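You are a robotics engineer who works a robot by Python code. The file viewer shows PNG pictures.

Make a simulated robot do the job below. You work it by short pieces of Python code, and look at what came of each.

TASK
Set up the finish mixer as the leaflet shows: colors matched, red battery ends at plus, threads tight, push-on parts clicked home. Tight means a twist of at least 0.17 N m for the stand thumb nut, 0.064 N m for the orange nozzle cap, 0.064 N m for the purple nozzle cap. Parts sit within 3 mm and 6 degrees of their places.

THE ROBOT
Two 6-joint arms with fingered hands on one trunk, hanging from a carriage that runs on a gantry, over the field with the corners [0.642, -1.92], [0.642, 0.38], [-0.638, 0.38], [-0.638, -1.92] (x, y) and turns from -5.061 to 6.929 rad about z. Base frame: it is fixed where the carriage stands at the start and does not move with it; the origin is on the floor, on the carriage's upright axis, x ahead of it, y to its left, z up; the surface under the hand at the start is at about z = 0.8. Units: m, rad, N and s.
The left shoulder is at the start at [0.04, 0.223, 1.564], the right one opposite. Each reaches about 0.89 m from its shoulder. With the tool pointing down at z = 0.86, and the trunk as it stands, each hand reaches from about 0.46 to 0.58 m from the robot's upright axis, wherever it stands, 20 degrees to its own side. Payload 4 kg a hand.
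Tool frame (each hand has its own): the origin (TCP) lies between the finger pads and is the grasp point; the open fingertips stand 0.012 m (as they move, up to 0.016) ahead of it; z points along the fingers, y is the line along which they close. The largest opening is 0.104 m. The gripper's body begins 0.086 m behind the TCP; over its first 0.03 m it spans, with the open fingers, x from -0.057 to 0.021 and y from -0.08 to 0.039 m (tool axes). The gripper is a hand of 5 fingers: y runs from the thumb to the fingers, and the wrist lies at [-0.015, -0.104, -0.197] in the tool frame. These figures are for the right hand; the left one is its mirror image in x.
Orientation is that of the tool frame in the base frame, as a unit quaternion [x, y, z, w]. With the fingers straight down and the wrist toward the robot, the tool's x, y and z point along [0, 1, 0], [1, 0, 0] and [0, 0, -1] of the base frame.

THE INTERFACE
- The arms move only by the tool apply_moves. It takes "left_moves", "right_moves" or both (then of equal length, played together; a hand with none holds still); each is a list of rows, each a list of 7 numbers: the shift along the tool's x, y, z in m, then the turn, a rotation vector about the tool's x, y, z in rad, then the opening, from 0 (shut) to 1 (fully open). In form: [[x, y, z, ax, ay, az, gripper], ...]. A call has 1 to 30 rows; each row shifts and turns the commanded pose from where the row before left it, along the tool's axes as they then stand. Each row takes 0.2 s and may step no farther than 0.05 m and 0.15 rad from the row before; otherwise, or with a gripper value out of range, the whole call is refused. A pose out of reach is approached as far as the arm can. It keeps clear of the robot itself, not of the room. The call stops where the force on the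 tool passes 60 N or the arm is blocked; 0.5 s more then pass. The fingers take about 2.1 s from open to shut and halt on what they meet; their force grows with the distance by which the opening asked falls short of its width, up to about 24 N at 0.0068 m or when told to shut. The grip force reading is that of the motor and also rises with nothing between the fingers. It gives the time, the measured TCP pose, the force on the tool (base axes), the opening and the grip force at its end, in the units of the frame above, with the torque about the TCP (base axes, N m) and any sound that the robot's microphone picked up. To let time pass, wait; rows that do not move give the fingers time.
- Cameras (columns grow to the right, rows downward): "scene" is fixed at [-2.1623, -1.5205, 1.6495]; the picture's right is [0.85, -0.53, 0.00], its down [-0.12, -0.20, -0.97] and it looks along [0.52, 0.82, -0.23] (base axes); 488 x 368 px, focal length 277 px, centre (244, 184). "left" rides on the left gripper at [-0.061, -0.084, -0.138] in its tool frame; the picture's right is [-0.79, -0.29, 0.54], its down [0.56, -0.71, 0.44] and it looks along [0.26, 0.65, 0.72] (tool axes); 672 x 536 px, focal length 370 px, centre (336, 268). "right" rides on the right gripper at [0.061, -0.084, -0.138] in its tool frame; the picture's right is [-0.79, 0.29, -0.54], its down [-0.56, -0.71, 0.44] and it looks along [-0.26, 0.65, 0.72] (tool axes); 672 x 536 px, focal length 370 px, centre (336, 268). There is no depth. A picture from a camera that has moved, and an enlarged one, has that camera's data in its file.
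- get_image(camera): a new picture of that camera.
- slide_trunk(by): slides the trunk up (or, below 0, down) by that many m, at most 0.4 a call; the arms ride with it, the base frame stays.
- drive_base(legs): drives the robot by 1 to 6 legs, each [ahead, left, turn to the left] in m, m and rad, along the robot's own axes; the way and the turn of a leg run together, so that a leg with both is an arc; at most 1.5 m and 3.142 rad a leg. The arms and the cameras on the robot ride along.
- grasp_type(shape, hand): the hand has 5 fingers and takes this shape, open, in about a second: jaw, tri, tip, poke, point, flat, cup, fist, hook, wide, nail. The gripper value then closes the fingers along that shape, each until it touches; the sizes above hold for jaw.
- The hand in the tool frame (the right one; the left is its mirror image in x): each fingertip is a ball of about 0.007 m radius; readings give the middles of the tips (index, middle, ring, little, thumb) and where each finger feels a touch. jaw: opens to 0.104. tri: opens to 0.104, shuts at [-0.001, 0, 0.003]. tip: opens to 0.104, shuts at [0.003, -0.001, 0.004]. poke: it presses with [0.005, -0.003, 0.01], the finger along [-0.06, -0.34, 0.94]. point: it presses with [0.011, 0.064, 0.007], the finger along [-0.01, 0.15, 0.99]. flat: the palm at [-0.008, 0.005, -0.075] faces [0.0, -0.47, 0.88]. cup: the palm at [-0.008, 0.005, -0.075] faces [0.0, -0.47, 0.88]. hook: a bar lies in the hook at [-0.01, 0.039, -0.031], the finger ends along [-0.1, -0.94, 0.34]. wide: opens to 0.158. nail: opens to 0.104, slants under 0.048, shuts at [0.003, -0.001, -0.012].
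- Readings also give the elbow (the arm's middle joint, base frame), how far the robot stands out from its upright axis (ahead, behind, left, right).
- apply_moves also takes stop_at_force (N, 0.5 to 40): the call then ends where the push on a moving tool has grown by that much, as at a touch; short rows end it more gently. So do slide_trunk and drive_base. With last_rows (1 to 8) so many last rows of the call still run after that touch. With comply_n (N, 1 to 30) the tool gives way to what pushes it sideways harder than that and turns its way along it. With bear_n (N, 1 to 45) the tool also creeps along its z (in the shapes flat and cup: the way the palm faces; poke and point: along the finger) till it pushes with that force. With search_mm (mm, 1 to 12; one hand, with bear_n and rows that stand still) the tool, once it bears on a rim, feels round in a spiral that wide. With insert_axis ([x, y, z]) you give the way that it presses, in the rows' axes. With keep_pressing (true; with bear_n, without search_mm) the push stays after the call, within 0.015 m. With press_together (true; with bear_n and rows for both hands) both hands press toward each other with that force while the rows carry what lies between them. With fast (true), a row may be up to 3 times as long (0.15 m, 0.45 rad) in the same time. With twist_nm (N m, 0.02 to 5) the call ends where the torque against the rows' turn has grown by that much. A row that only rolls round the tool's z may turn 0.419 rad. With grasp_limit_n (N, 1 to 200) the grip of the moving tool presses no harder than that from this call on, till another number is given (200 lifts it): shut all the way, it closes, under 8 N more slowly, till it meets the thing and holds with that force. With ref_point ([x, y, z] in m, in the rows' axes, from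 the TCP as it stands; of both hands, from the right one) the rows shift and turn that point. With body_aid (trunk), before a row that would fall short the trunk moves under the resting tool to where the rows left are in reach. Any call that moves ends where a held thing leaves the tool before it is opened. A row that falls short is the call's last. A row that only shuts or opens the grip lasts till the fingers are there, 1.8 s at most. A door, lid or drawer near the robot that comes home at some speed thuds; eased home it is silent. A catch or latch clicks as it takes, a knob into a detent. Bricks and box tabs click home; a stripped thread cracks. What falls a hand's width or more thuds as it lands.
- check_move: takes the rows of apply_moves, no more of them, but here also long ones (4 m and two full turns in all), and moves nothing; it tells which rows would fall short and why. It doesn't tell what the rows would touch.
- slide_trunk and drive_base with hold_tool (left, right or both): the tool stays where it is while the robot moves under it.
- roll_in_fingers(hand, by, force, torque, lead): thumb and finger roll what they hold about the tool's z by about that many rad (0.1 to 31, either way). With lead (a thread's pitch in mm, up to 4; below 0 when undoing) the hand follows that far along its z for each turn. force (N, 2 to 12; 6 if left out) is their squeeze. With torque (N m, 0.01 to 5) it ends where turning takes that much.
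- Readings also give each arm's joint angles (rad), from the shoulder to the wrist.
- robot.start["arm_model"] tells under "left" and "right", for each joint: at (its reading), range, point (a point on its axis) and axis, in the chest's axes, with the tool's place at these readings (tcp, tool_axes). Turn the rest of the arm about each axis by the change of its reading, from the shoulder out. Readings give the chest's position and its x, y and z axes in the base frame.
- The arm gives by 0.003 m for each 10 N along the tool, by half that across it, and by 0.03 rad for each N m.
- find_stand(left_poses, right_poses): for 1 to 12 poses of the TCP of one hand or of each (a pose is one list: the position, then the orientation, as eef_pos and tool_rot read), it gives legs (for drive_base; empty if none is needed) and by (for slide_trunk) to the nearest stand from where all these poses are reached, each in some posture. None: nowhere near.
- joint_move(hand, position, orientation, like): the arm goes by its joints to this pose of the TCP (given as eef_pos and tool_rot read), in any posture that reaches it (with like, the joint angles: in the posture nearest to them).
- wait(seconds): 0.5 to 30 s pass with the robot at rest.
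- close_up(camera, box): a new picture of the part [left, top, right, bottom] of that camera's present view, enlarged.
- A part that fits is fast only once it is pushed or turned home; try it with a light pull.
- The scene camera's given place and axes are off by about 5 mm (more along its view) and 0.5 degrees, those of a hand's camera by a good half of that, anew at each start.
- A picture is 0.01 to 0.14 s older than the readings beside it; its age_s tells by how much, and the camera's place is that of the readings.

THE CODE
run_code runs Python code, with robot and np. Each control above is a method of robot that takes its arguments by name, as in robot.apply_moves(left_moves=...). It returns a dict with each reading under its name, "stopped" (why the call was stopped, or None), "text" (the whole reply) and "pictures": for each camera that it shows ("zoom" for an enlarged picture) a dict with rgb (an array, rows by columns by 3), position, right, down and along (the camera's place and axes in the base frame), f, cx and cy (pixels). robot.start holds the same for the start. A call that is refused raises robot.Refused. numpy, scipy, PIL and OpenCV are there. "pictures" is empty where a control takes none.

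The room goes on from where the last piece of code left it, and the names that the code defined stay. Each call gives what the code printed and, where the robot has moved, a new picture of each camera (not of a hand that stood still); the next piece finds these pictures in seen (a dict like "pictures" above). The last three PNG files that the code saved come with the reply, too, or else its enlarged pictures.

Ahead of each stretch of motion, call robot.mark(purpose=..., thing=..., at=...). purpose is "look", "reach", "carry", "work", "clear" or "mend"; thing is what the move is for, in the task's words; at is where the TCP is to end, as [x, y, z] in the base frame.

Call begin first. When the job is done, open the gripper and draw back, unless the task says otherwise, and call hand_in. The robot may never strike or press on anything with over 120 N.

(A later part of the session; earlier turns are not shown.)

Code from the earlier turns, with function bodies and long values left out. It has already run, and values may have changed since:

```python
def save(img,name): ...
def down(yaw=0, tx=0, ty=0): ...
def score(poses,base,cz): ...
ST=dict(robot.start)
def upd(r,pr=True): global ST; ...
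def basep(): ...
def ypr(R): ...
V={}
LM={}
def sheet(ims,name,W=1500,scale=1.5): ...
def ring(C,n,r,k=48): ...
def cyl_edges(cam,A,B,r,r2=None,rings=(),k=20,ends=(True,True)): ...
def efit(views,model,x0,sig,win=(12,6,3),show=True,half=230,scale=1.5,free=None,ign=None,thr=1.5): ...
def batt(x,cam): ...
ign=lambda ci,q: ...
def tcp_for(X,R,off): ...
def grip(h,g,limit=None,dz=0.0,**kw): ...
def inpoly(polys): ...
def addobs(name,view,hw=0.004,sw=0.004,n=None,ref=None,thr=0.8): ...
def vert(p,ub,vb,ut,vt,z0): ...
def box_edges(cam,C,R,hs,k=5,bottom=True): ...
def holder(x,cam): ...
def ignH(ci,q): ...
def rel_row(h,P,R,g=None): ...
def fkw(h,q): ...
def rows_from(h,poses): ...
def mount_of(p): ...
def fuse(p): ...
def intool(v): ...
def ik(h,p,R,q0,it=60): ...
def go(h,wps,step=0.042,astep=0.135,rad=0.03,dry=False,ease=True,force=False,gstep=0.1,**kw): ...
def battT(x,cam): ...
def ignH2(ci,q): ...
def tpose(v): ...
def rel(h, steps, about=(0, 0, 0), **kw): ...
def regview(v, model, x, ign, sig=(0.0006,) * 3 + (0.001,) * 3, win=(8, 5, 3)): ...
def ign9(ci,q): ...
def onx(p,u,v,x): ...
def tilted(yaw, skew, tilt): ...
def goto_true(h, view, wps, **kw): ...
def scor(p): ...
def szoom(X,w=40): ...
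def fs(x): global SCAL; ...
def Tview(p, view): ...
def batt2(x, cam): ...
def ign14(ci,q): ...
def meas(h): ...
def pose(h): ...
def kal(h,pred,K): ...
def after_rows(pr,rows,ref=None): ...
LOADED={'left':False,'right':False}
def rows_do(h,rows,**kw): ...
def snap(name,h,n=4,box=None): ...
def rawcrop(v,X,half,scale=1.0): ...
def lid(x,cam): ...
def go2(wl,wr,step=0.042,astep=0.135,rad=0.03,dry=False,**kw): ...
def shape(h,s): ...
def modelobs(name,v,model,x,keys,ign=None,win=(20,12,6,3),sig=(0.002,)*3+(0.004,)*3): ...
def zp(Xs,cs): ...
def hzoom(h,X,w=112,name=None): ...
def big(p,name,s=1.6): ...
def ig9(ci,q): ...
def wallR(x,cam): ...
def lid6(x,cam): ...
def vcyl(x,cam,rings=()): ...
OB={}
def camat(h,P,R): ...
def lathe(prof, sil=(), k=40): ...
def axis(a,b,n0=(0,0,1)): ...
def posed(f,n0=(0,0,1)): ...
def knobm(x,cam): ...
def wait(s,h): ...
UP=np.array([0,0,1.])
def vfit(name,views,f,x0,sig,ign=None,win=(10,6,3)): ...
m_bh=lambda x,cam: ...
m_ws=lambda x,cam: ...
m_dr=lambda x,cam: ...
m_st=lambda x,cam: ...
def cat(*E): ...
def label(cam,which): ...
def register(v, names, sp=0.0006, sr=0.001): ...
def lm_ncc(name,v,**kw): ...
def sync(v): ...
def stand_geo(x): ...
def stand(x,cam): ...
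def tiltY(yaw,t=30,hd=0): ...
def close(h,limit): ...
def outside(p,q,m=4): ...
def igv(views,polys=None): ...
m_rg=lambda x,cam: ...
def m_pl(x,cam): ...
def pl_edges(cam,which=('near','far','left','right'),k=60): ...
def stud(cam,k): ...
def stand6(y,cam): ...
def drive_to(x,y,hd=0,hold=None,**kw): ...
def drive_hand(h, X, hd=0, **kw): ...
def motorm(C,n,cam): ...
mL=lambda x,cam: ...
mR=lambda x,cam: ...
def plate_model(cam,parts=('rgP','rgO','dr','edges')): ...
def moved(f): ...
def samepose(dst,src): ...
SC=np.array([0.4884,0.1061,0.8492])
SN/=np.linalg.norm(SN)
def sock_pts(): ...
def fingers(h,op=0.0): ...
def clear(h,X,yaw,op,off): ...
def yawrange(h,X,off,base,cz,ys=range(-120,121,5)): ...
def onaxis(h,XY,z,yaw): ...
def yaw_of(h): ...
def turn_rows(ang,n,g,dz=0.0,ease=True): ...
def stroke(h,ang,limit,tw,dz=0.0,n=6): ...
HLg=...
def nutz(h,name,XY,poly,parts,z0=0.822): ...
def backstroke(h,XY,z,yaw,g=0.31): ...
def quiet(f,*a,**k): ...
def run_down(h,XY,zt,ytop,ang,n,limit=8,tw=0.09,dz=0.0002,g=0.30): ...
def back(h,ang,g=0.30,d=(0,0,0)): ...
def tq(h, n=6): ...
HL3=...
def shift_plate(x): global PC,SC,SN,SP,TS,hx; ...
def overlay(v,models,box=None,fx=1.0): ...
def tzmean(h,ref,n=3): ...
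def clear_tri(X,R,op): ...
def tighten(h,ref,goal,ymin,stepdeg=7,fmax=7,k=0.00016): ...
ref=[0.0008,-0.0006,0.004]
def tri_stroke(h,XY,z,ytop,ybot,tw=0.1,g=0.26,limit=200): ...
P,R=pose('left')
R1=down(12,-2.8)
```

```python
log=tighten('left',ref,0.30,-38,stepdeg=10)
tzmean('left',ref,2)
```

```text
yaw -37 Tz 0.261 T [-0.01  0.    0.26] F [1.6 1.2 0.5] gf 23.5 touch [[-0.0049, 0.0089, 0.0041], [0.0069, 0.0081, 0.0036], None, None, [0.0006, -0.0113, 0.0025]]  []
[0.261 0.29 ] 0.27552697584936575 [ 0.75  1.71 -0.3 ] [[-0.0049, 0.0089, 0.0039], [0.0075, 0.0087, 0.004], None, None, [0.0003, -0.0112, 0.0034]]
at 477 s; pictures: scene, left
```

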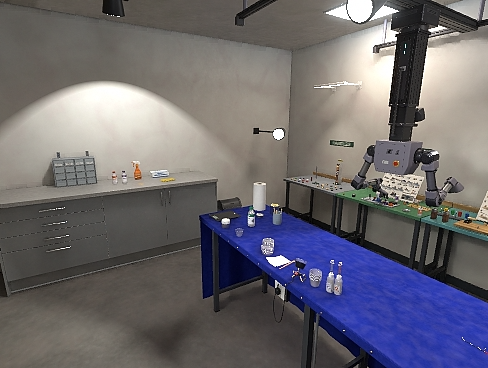

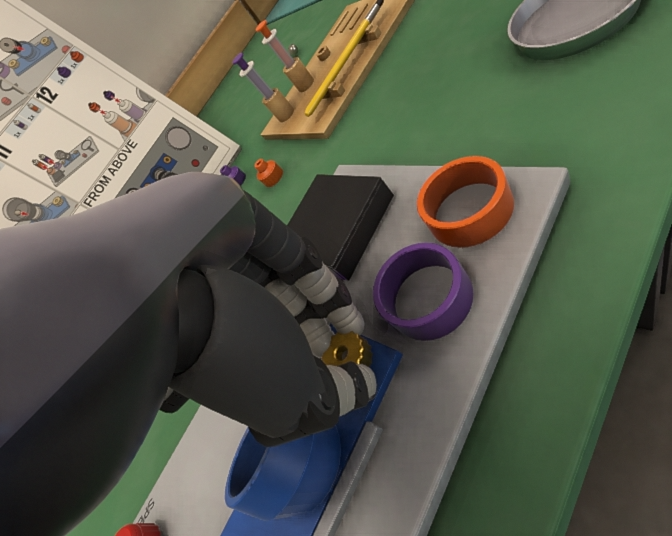

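```python
print(SC,SN)
hd=np.degrees(np.arctan2(SN[1],SN[0]));print(hd)
res=[]
for cz in(1.375,1.40,1.42,1.44,1.46):
  for yaw in(0,-20,-35):
    best=None
    for rx in(0.32,0.36,0.40,0.44):
      for ry in(0.24,0.28,0.32,0.36):
        base=np.array([SC[0]-rx,SC[1]-ry,0])
        ps=[('left',SC+SN*d,tiltY(yaw,30,hd)) for d in(0.012,0.11)]
        s=min(score(ps,base,cz))
        if best is None or s>best[0]: best=(round(s,3),rx,ry)
    pk=max((round(min(score([('left',np.array([rx,ry,z]),down(yaw)) for z in(0.812,0.90)],np.zeros(3),cz)),3),rx,ry) for rx in(0.32,0.36,0.40,0.44) for ry in(0.26,0.30,0.34))
    print(cz,yaw,'insert',best,'pick',pk)
```

```text
[0.4832 0.1014 0.8492] [0.5   0.006 0.866]
0.6837693477301626
1.375 0 insert (np.float64(0.093), 0.44, 0.36) pick (np.float64(0.12), 0.44, 0.26)
1.375 -20 insert (np.float64(0.088), 0.44, 0.36) pick (np.float64(0.113), 0.44, 0.26)
1.375 -35 insert (np.float64(0.09), 0.32, 0.36) pick (np.float64(0.111), 0.44, 0.26)
1.4 0 insert (np.float64(0.125), 0.44, 0.36) pick (np.float64(0.125), 0.44, 0.3)
1.4 -20 insert (np.float64(0.112), 0.44, 0.36) pick (np.float64(0.121), 0.44, 0.26)
1.4 -35 insert (np.float64(0.099), 0.44, 0.36) pick (np.float64(0.118), 0.44, 0.26)
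1.42 0 insert (np.float64(0.138), 0.44, 0.28) pick (np.float64(0.121), 0.44, 0.3)
1.42 -20 insert (np.float64(0.127), 0.44, 0.28) pick (np.float64(0.125), 0.44, 0.26)
1.42 -35 insert (np.float64(0.112), 0.44, 0.28) pick (np.float64(0.123), 0.44, 0.26)
1.44 0 insert (np.float64(0.142), 0.4, 0.28) pick (np.float64(0.114), 0.4, 0.3)
1.44 -20 insert (np.float64(0.131), 0.4, 0.28) pick (np.float64(0.12), 0.4, 0.26)
1.44 -35 insert (np.float64(0.119), 0.36, 0.32) pick (np.float64(0.119), 0.4, 0.26)
1.46 0 insert (np.float64(0.143), 0.4, 0.28) pick (np.float64(0.106), 0.4, 0.3)
1.46 -20 insert (np.float64(0.139), 0.4, 0.24) pick (np.float64(0.114), 0.4, 0.26)
1.46 -35 insert (np.float64(0.129), 0.36, 0.28) pick (np.float64(0.114), 0.4, 0.26)
at 477 s; pictures: none, as the robot has not moved
```

```python
def slide(by,hold=None):
    pr={h:pose(h) for h in('left','right')};cz0=basep()[1];kw={'hold_tool':hold} if hold else {}
    r=upd(robot.slide_trunk(by=float(by),**kw),False);dz=basep()[1]-cz0
    for h in pr: kal(h,(pr[h][0]+([0,0,0] if hold in(h,'both') else [0,0,dz]),pr[h][1]),0.7)
    print('chest',basep()[1],r['stopped'],pose('left')[0],pose('right')[0])
p,R=pose('left')
robot.mark(purpose='clear',thing='stand thumb nut',at=list(p+[0,0,0.055]))
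rows_do('left',[[0,0,0,0,0,0,0.30]]);LOADED['left']=False
slide(0.055)
MO=np.r_[OB['motor'][:2],0.80]
Pg=tcp_for(MO+[0,0,0.0258],down(0),[0.0008,0.0008,0.0037])
robot.mark(purpose='reach',thing='motor',at=list(Pg))
b,cz=basep()
go('left',[(np.array([b[0]+0.41,b[1]+0.285,0.895]),down(0),0.52)])
drive_hand('left',Pg)
go('left',[(Pg+[0,0,0.03],down(0),0.50)])
snap('L46','left'); snap('R45','right'); big(V['L46'],'a.png',0.5); big(V['R45'],'b.png',0.5); print(ST['left_fingertips'])
```

```text
left t 478.2 pos [0.4768 0.049  0.8323] ypr [-37.5  -2.6   0.1] F [-0.3, -0.4, 0.5] T [-0.01, 0.02, 0.0] gap 0.033 gf 0.1
  | left_mean force: [0.2, 0.58, 0.25]
  | right_mean force: [0.12, -0.1, -0.12]
  | left joints allow a turn about the tool's z of: [1.571, -3.142]
chest 1.4269 None [0.4767 0.0485 0.8866] [ 0.5211 -0.3856  1.0299]
left t 481.3 pos [0.4622 0.0194 0.8955] ypr [-0.1 -0.1 -0.2] F [0.3, 0.3, 0.3] T [0.05, 0.02, 0.02] gap 0.0521 gf 0.0
  | left joints allow a turn about the tool's z of: [2.094, -0.873]
base [0.0432 0.1    0.004 ] 1.427 None L [0.454  0.3872 0.8961] R [ 0.5126 -0.0185  1.0303]
left t 484.5 pos [0.4544 0.3833 0.8596] ypr [-0.2 -0.1 -0.2] F [-0.3, 0.4, 0.0] T [-0.04, 0.0, 0.0] gap 0.0514 gf 0.0
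  | left joints allow a turn about the tool's z of: [2.269, -1.047]
[[-0.008, 0.0333, 0.0042], [0.0098, 0.0332, 0.0041], [0.0261, -0.0073, -0.0565], [0.0417, -0.0085, -0.0619], [-0.0003, -0.0342, 0.0017]]
at 484 s; pictures: scene, right, left, a.png, b.png
```

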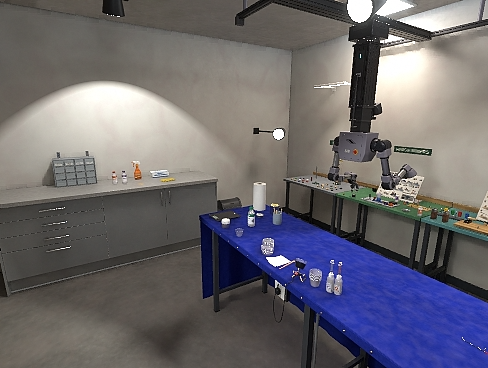

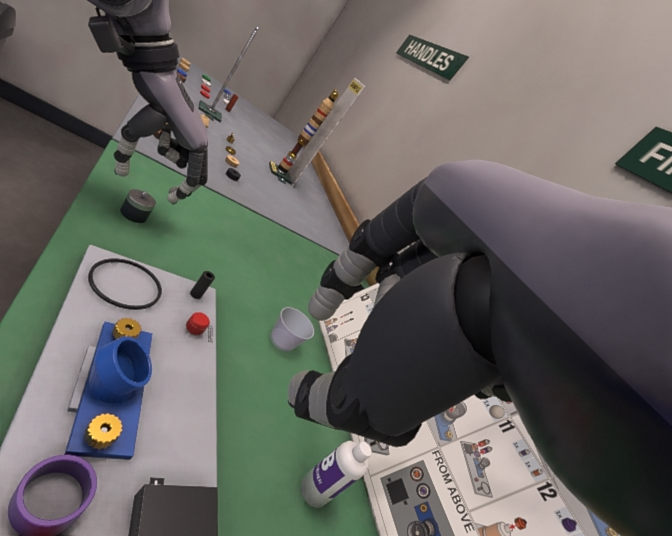

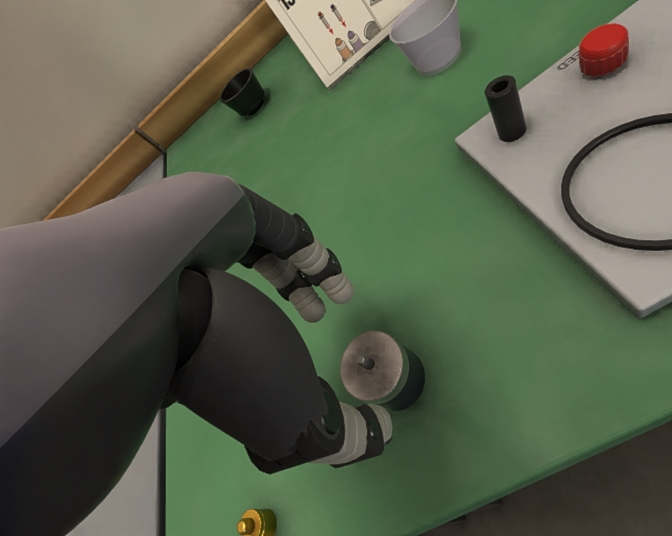

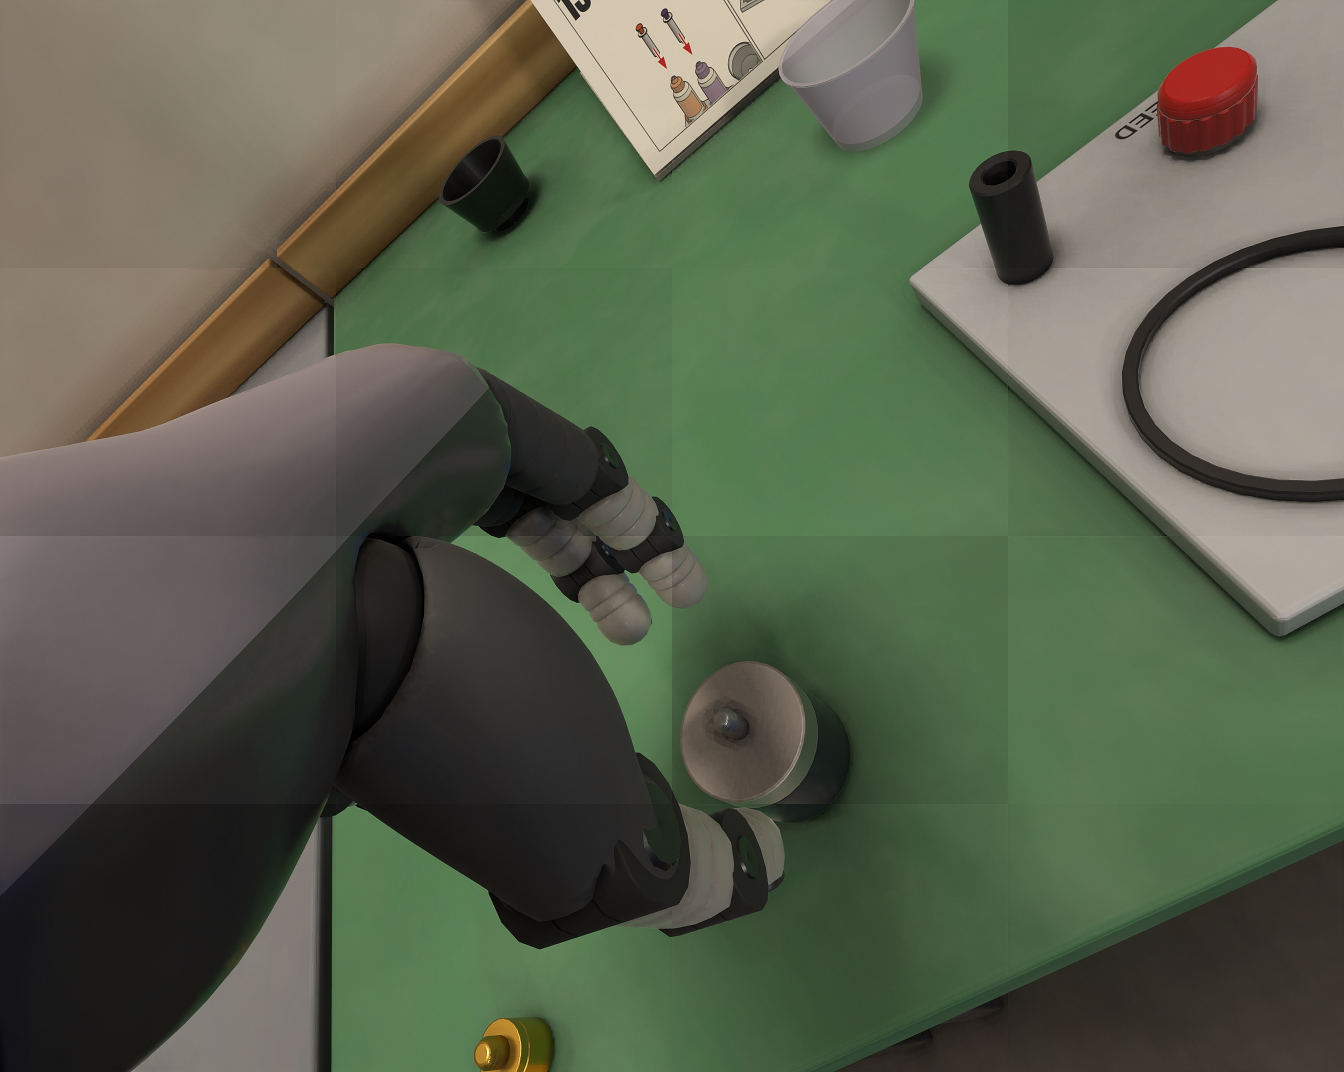

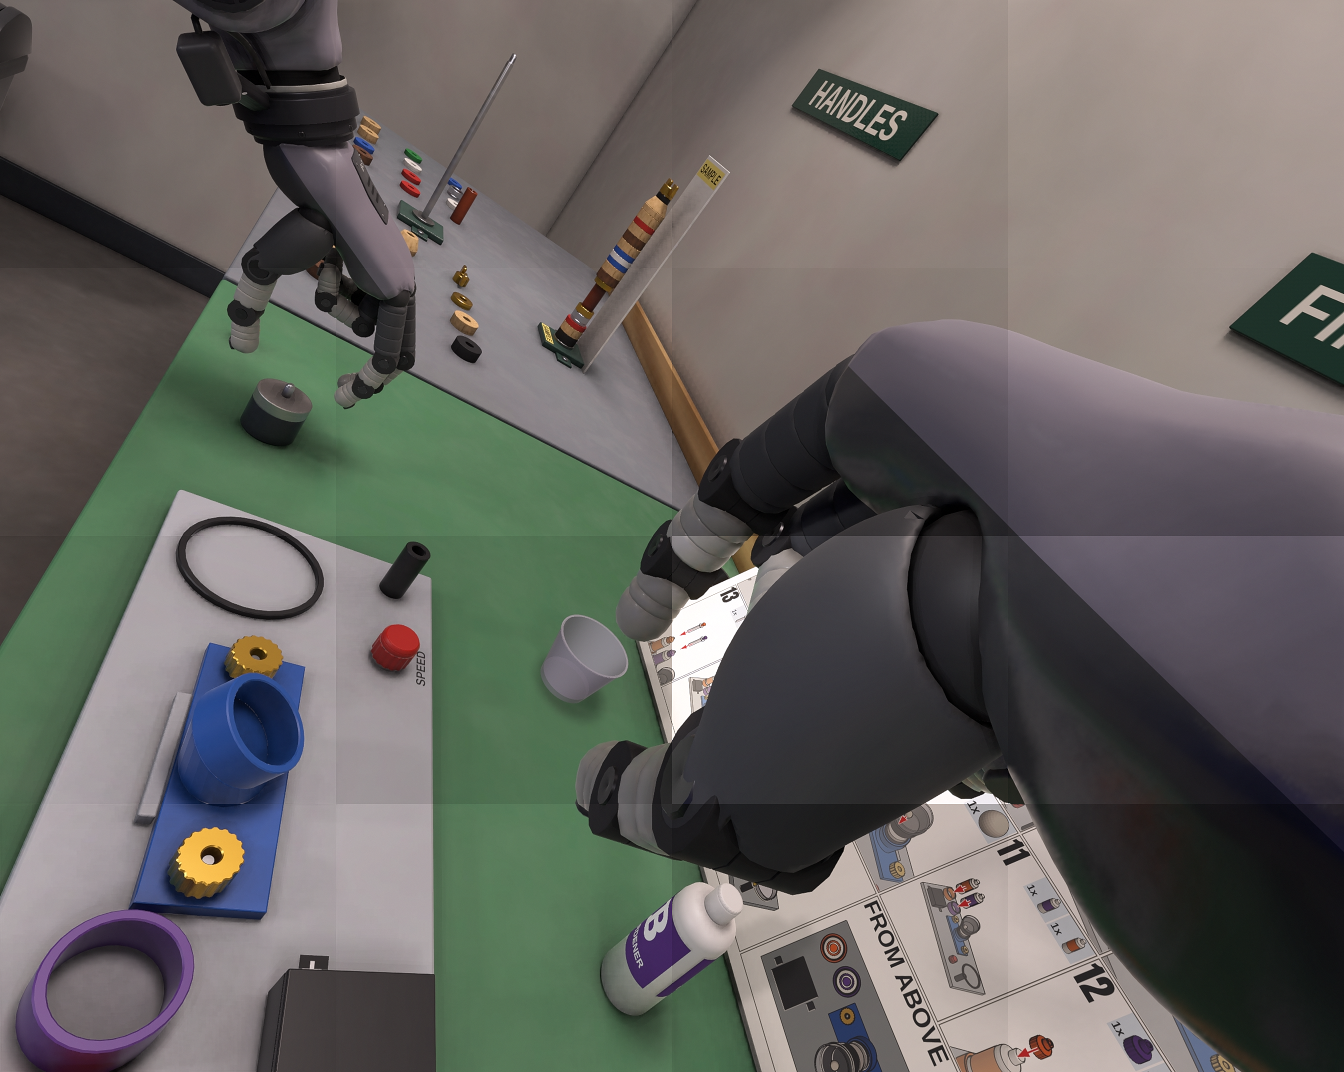

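```python
regview('R45',lambda x,cam:plate_model(cam,('rgP','dr','edges','bh')),None,igv(['R45']),win=(14,8,4))
regview('L46',lambda x,cam:plate_model(cam,('dr','edges','bh')),None,igv(['L46'],{'L46':[HL3]}),win=(14,8,4))
def SOCK(C,n,cam,ro=0.022,ri=0.018): return lathe([(-0.0007,ro,'back'),(0,ri+0.0007,'all'),(-0.0007,ro,'front')],[(-0.017,ro,-0.002,ro)],k=70)(C,n,cam)
vs=['R45','L32','L39'];pl={'L32':[HL3],'L39':[HLg]}
x,im=efit(vs,lambda x,cam:SOCK(np.asarray(x[:3]),axis(x[3],x[4],SN),cam,x[5],x[6]),[*SC,0,0,0.022,0.018],[0.002]*3+[0.02]*2+[0.0005]*2,win=(12,6,3),ign=igv(vs,pl))
print(x,axis(x[3],x[4],SN),np.degrees(np.arccos(axis(x[3],x[4],SN)[2])))
xs=x
xm,im2=efit(['L46','R45'],lambda x,cam:motorm(np.asarray(x[:3]),UP,cam),MO,[0.002,0.002,0.0003],win=(12,6,3),ign=igv(['L46','R45'],{'L46':[HL3]}));print(xm)
sheet(im+im2,'a.png',scale=0.8)
```

```text
R45 dp [ 1.7176  1.4348 -1.6939  4.3293 -2.2595  6.0734]
L46 dp [-1.7335  0.8735  0.5147 -0.2586 -3.0421 -2.8714]
[ 0.4827  0.1004  0.8499 -0.0009 -0.0079  0.0218  0.018 ] [ 0.4992 -0.0019  0.8665] 29.950353530664866
[0.4541 0.3844 0.8011]
at 484 s; pictures: a.png
```

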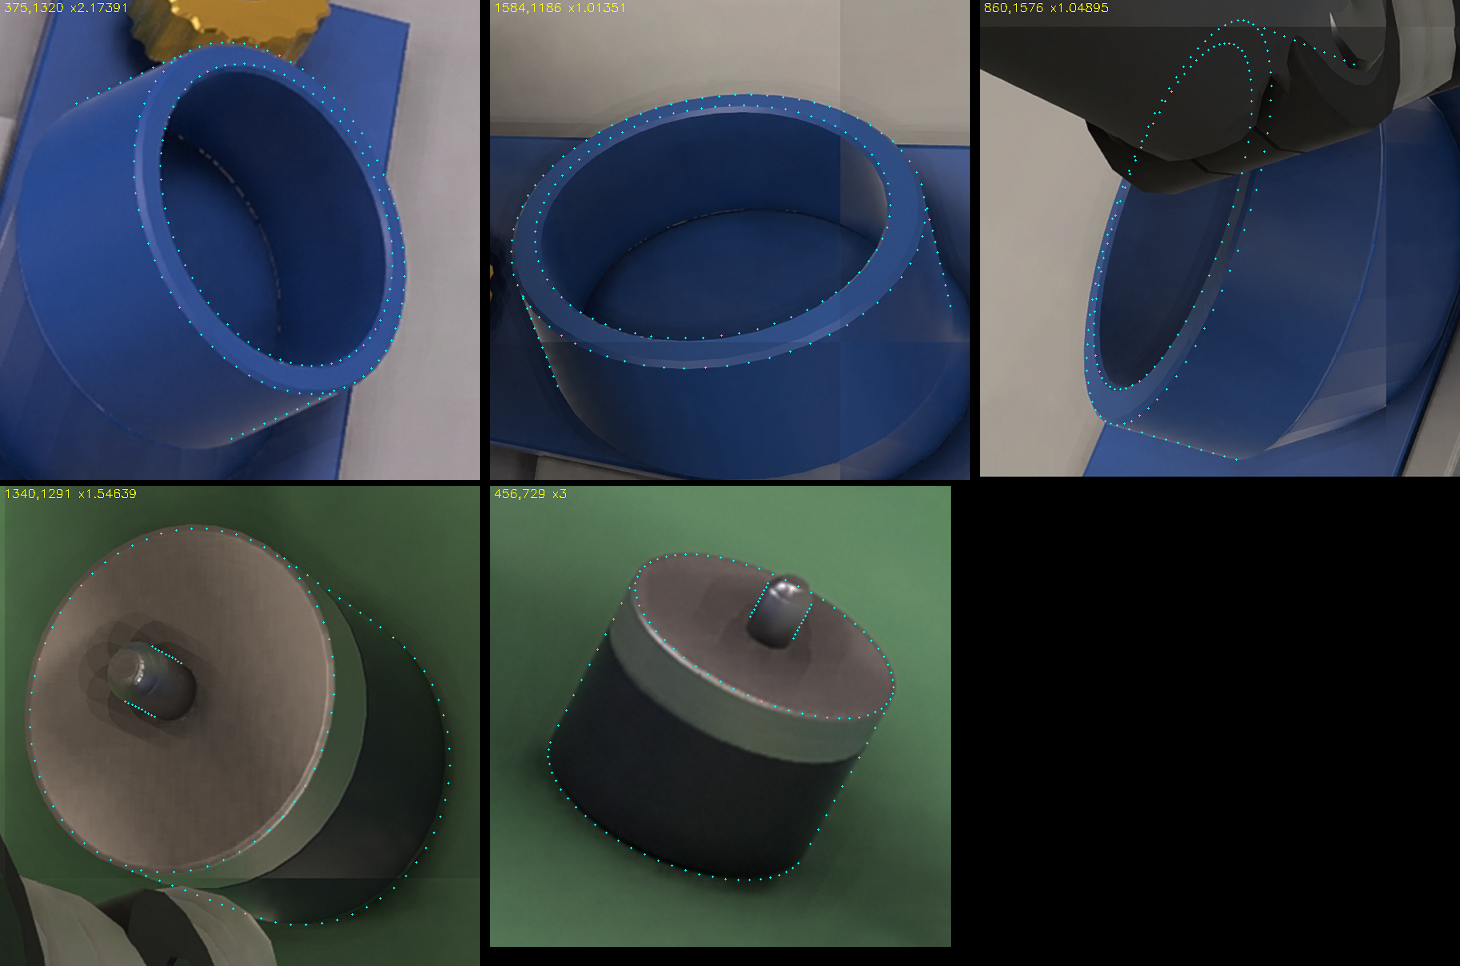

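```python
SC=xs[:3].copy();SN=axis(xs[3],xs[4],SN);sync('L46')
Pg=tcp_for(xm+[0,0,0.0255],down(0),[0.0008,0.0003,0.0037])
go('left',[(Pg+[0,0,0.014],down(0),0.46),(Pg,down(0),0.44)],step=0.008,rad=0.004,stop_at_force=3)
close('left',10)
Rm=tiltY(0,30,0);moff=np.array([0.0008,0.0003,0.0037+0.0255])
Pt=tcp_for(SC+SN*0.008,Rm,moff)
robot.mark(purpose='carry',thing='motor',at=list(tcp_for(SC-SN*0.014,Rm,moff)))
b,cz=basep()
go('left',[(Pg+[0,0,0.03],down(0),0.0),(np.array([b[0]+0.435,b[1]+0.285,Pt[2]+0.035]),Rm,0.0)],rad=0.02)
hzoom('left',pose('left')[0]+pose('left')[1]@[0,0,0.012],168,'L47');save(V['L47']['rgb'],'a.png');print(ST['left_fingertips'])
```

```text
left t 486.4 pos [0.4541 0.3834 0.83  ] ypr [0.1 0.1 0.2] F [-0.4, 0.7, -0.6] T [0.03, -0.06, 0.05] gap 0.0456 gf 0.1
  | left joints allow a turn about the tool's z of: [2.967, -1.222]
left t 488.3 pos [0.4543 0.3833 0.8298] ypr [0.2 0.1 0.3] F [0.0, 0.1, 0.8] T [-0.01, -0.01, -0.01] gap 0.0283 gf 10.1
  | left_mean force: [0.01, -0.19, 0.03]
  | left_touch: [[-0.0058, 0.0161, 0.0046], [0.0085, 0.0169, 0.0036], -, -, [0.0005, -0.0181, 0.0028]]
  | right_mean force: [-0.13, -0.02, 0.17]
  | left joints allow a turn about the tool's z of: [2.967, -1.222]
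  tips [-0.0068, 0.0215, 0.0043] [0.0102, 0.0209, 0.0037] [-0.0003, -0.0229, 0.003]
left t 490.0 pos [0.4782 0.3851 0.9172] ypr [-0.  30.2 -0.1] F [0.1, -0.1, -1.0] T [0.01, -0.01, -0.02] gap 0.0283 gf 10.0
  | left_touch: [[-0.006, 0.0163, 0.0038], [0.0075, 0.0166, 0.0041], -, -, [0.0015, -0.0182, 0.0032]]
  | left joints allow a turn about the tool's z of: [1.396, -1.745]
[[-0.0068, 0.0215, 0.0043], [0.0102, 0.0209, 0.0037], [0.0268, -0.0048, -0.0663], [0.0431, -0.0069, -0.0707], [-0.0003, -0.0229, 0.003]]
at 490 s; pictures: scene, left, a.png
```

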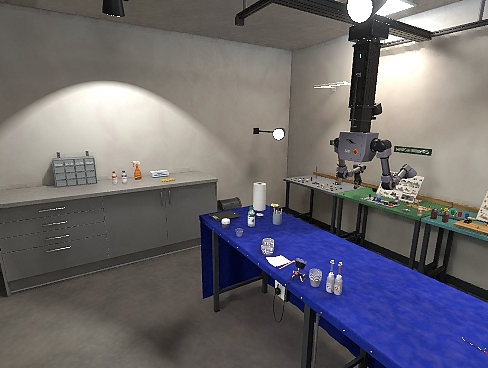

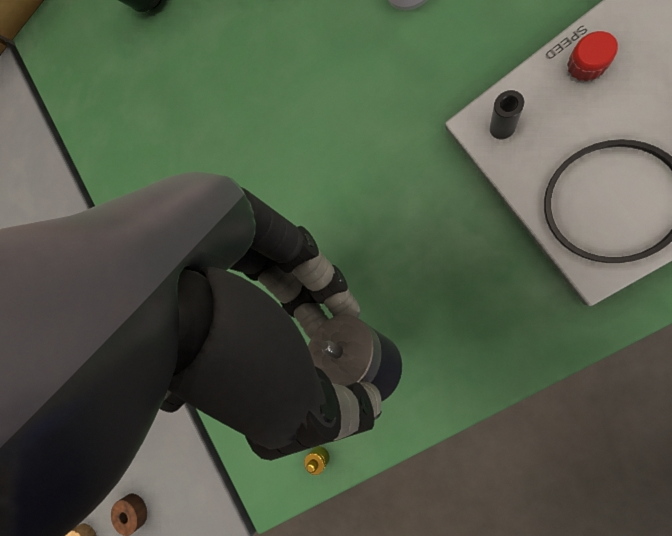

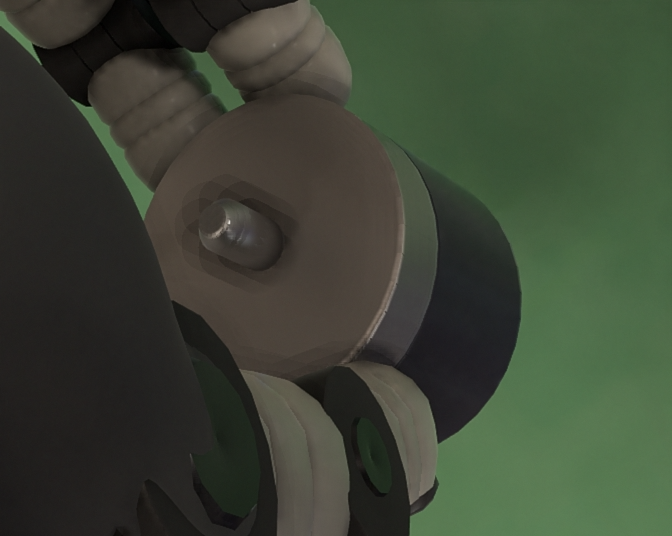

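```python
snap('L48','left')
Pt=tcp_for(SC+SN*0.006,Rm,moff)
drive_hand('left',Pt+SN*0.04)
go('left',[(Pt+SN*0.02,Rm,0.0),(Pt,Rm,0.0)],step=0.02,rad=0.005)
snap('L49','left');hzoom('right',SC+SN*0.01,168,'R46');hzoom('right',SC+SN*0.012,70,'R47')
big(V['L49'],'a.png',0.5);sheet([V['R46']['rgb'],V['R47']['rgb']],'b.png',scale=1)
```

```text
base [ 0.0858 -0.1931  0.0039] 1.4272 None L [0.5213 0.0907 0.9168] R [ 0.5559 -0.3113  1.0306]
left t 493.5 pos [0.5003 0.0996 0.8808] ypr [ 0.  30.1 -0. ] F [0.4, -0.2, -1.6] T [-0.05, -0.04, -0.01] gap 0.0291 gf 10.2
  | left_touch: [[-0.0059, 0.0152, 0.0043], [0.0078, 0.0175, 0.0028], -, -, [-0.0001, -0.0178, 0.003]]
  | left joints allow a turn about the tool's z of: [1.745, -2.094]
at 493 s; pictures: scene, right, left, a.png, b.png
```

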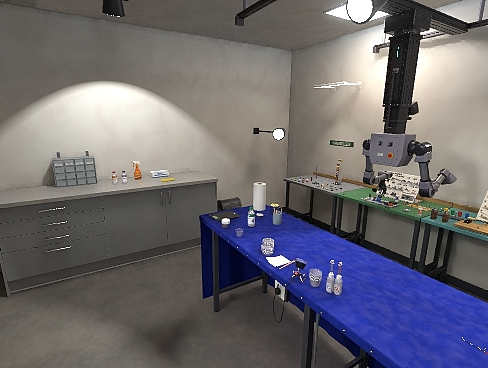

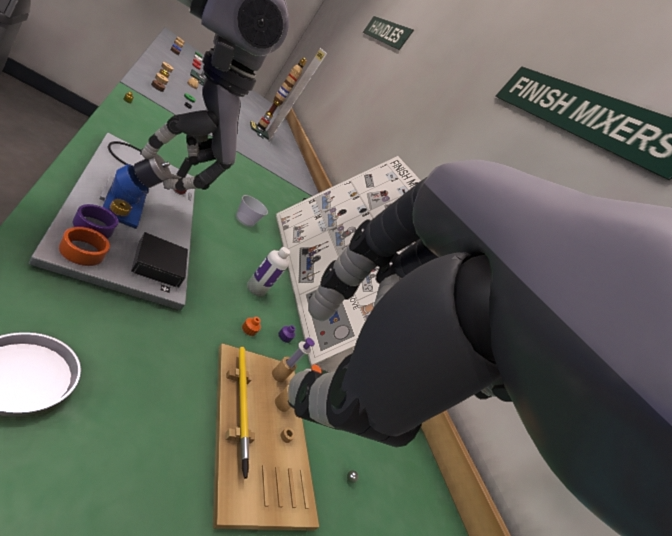

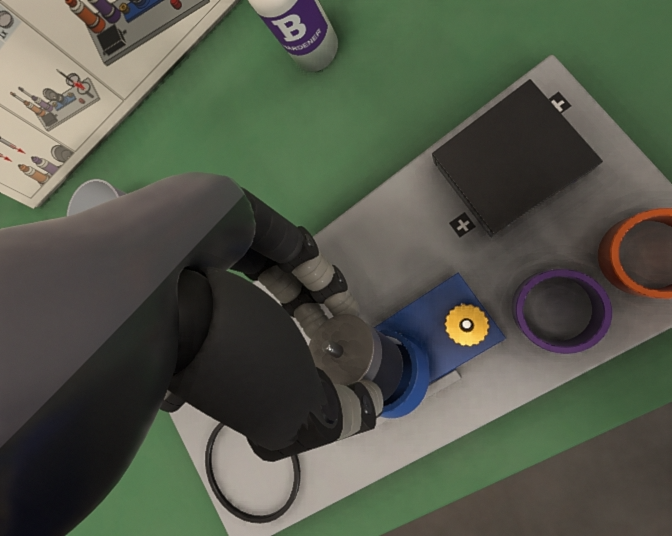

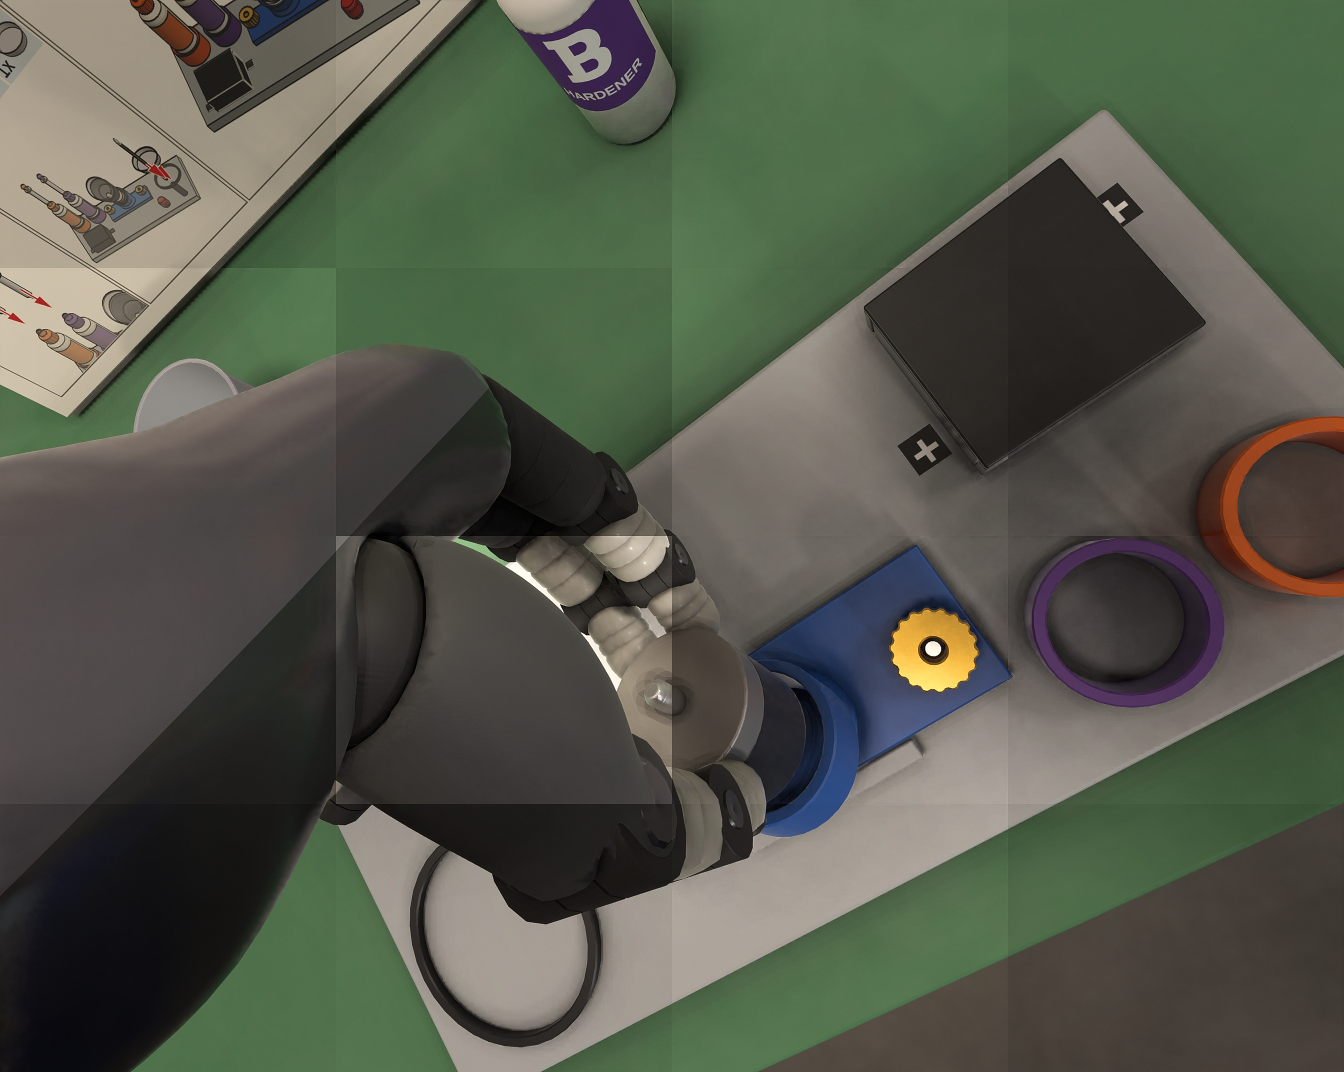

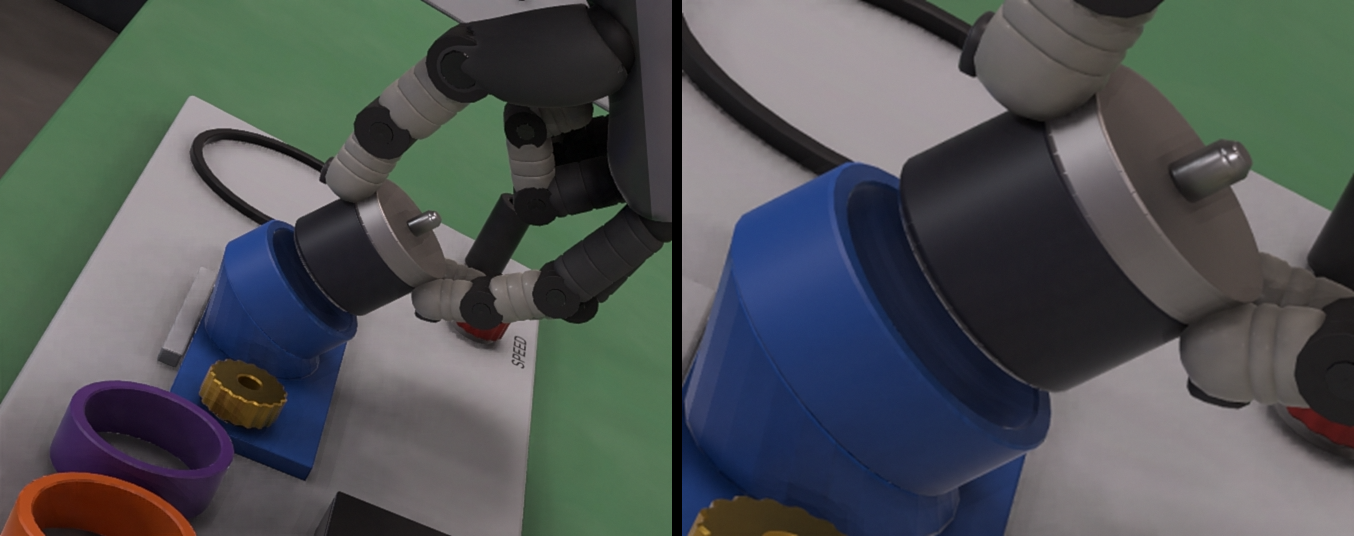

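```python
HLm=np.array([(0,440),(380,335),(480,365),(620,450),(720,615),(750,660),(800,700),(810,750),(770,805),(750,860),(530,930),(320,830),(130,1072),(0,1072)])/0.5
regview('L49',lambda x,cam:plate_model(cam,('rgP','rgO','dr','edges','L')),None,igv(['L49'],{'L49':[HLm]}),win=(14,8,4))
rp=np.array([(320,170),(440,20),(672,0),(672,230),(600,330),(410,330),(355,318),(295,250)])
regview('R46',lambda x,cam:cat(plate_model(cam,('rgP','rgO','dr','edges')),SOCK(SC,SN,cam,0.0218)),None,igv(['R46'],{'R46':[rp]}),win=(10,6,3));samepose('R47','R46')
vs=['L49','R47']
motR=np.array([(220,160),(440,60),(580,260),(510,330),(375,392),(290,330),(230,240)])
xs2,im=efit(vs,posed(lambda C,n,c:SOCK(C,n,c,0.0218),SN),[*SC,0,0],[0.0007]*3+[0.005]*2,win=(8,5,3),ign=igv(vs,{'L49':[HLm],'R47':[motR]}));print((xs2[:3]-SC)*1e3,xs2[3:])
P,R=tpose('L49')
pl={'L49':[np.array([(560,640),(618,690),(640,745),(680,772),(720,760),(755,765),(775,810),(740,870),(560,870)])/0.5],'R47':[np.array([(285,60),(330,0),(480,0),(420,90),(390,115),(330,120)]),np.array([(495,330),(560,295),(672,260),(672,420),(510,410)])]}
x,im2=efit(vs,posed(motorm,SN),[*(P+R@moff),0,0],[0.002]*3+[0.05]*2,win=(12,6,3),ign=igv(vs,pl))
def report(x,C,n,n0):
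    nn=axis(x[3],x[4],n0);d=x[:3]-C;print('along %.1f mm lateral'%(d@n*1e3),(d-n*(d@n))*1e3,'tilt deg',np.degrees(np.cross(nn,n)));return nn
nn=report(x,xs2[:3],SN,SN);print(R.T@(x[:3]-P))
sheet(im+im2,'a.png',scale=1)
```

```text
L49 dp [ 0.2771  0.2858  0.5202  4.8714 -1.142   2.9061]
R46 dp [ 1.013   1.6778 -1.1082 -0.1964 -2.2923  4.7525]
[ 0.2146 -0.1603 -0.0847] [-0.0019  0.0033]
along 7.3 mm lateral [-0.6529  0.8755  0.3781] tilt deg [-0.2696 -0.1112  0.1551]
[ 0.0011 -0.0003  0.0288]
at 493 s; pictures: a.png
```

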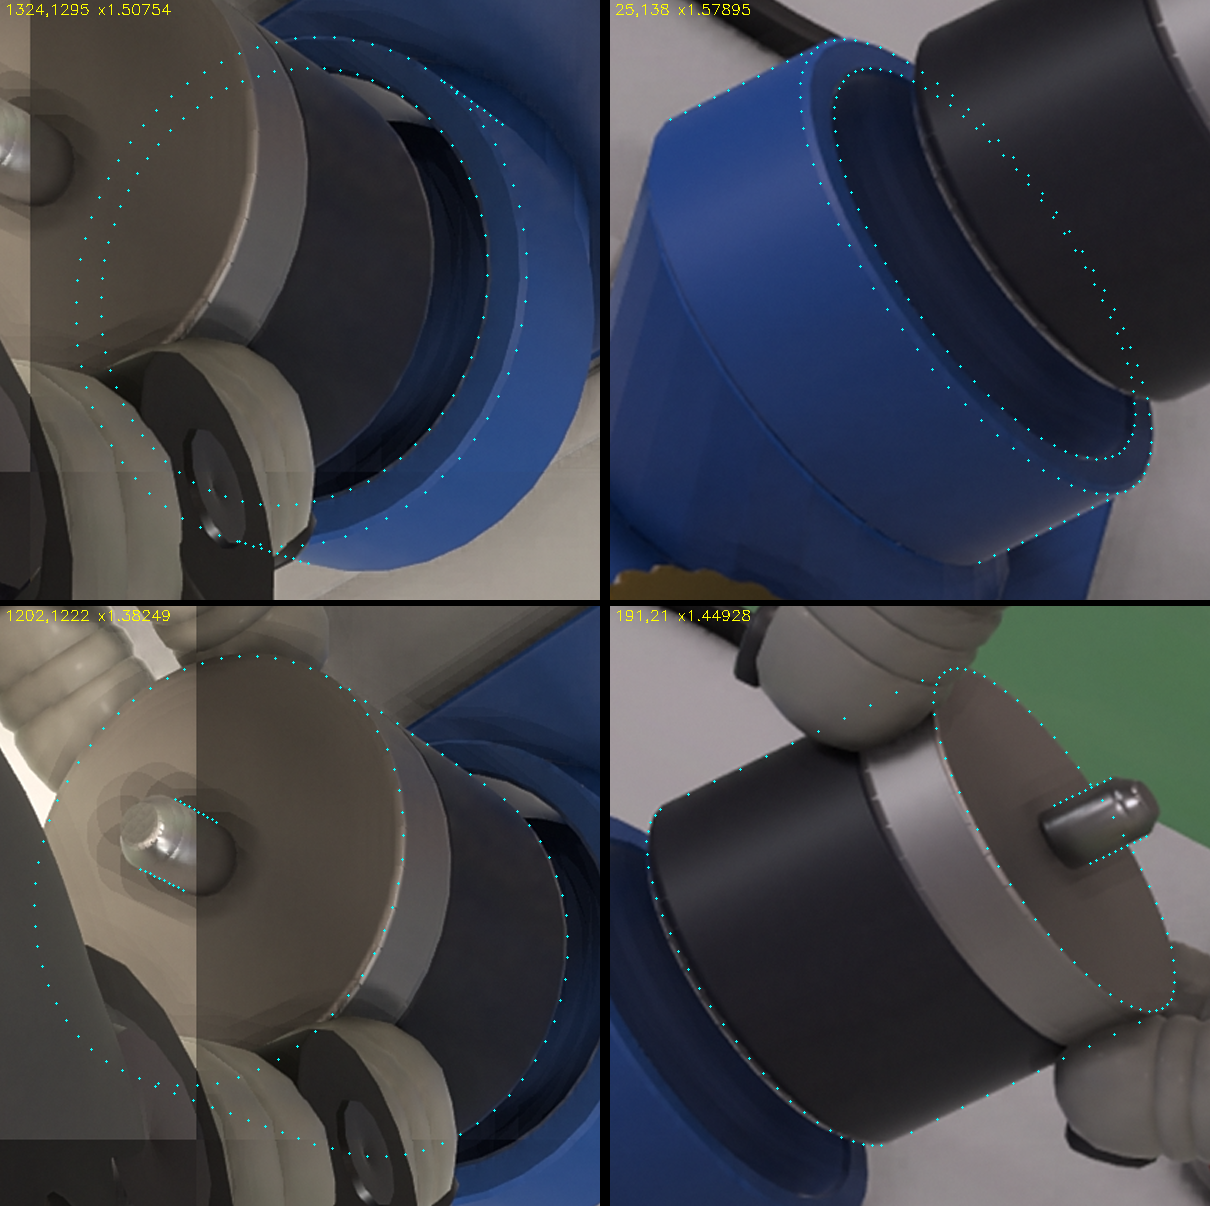

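```python
moff=R.T@(x[:3]-P);sync('L49');C=xs2[:3];d=C-x[:3];rv=np.degrees(np.cross(nn,SN))
robot.mark(purpose='work',thing='motor',at=list(P+d-SN*0.014))
r=rel('left',[(d+SN*0.004,rv),(d-SN*0.0155,rv)],about=moff,step=0.0025,ease=False,rad=0.001,stop_at_force=6)
p,R=pose('left');print('depth',(C-(p+R@moff))@SN)
hzoom('right',SC+SN*0.008,70,'R48');samepose('R48','R46');hzoom('left',SC+SN*0.008,168,'L50');sheet([V['R48']['rgb'],V['L50']['rgb']],'a.png',scale=1)
```

```text
left t 495.8 pos [0.4896 0.0989 0.8613] ypr [ 0.1 30.  -0.1] F [0.2, -0.8, 1.0] T [0.01, -0.04, -0.04] gap 0.0286 gf 10.6
  | left_touch: [[-0.0051, 0.0161, 0.0042], [0.0082, 0.0169, 0.0027], -, -, [-0.0006, -0.0186, 0.0031]]
  | left joints allow a turn about the tool's z of: [1.745, -2.094]
depth 0.015502044646258758
at 496 s; pictures: scene, left, a.png
```

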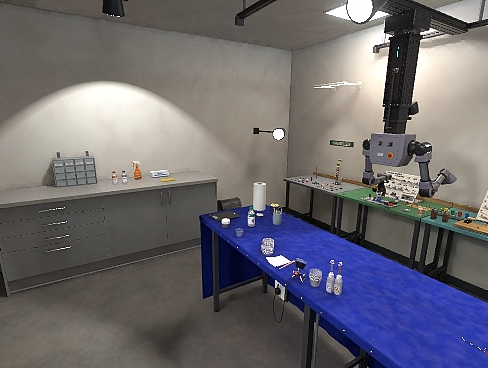

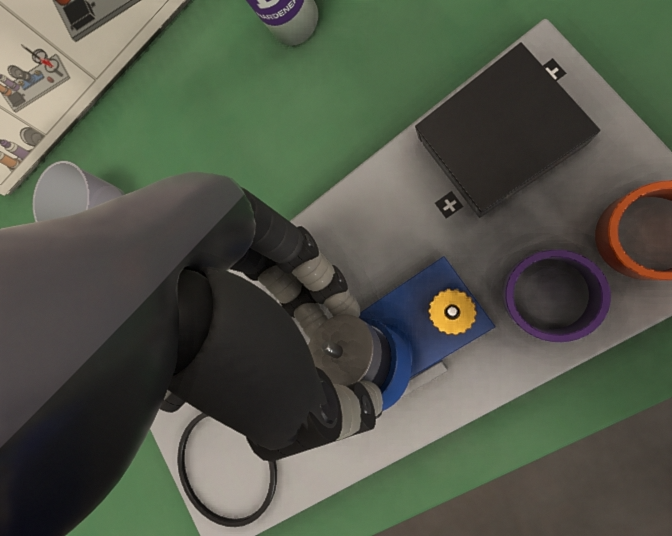

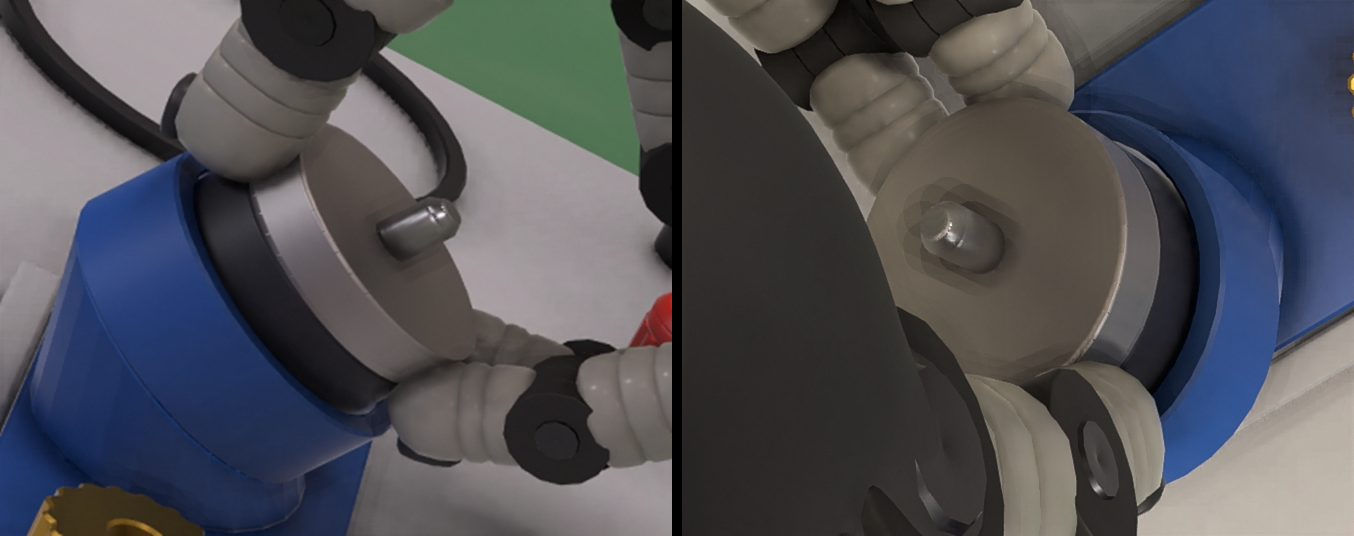

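```python
r=rel('left',[(-SN*0.004,0)],about=moff,step=0.001,ease=False,stop_at_force=9)
p,R=pose('left');print('depth',(C-(p+R@moff))@SN)
hzoom('right',SC+SN*0.008,70,'R48');samepose('R48','R46');hzoom('left',SC+SN*0.008,168,'L50');sheet([V['R48']['rgb'],V['L50']['rgb']],'a.png',scale=1)
```

```text
left t 496.8 pos [0.4903 0.0989 0.8609] ypr [-0.  30.1 -0.1] F [2.9, -0.8, 4.0] T [-0.01, -0.01, -0.02] gap 0.0285 gf 9.5
  | left_touch: [[-0.006, 0.0159, 0.0037], [0.0072, 0.0162, 0.0032], -, -, [0.0002, -0.0183, 0.0033]]
  | left joints allow a turn about the tool's z of: [1.745, -2.094]
depth 0.015467432906156797
at 497 s; pictures: scene, a.png
```

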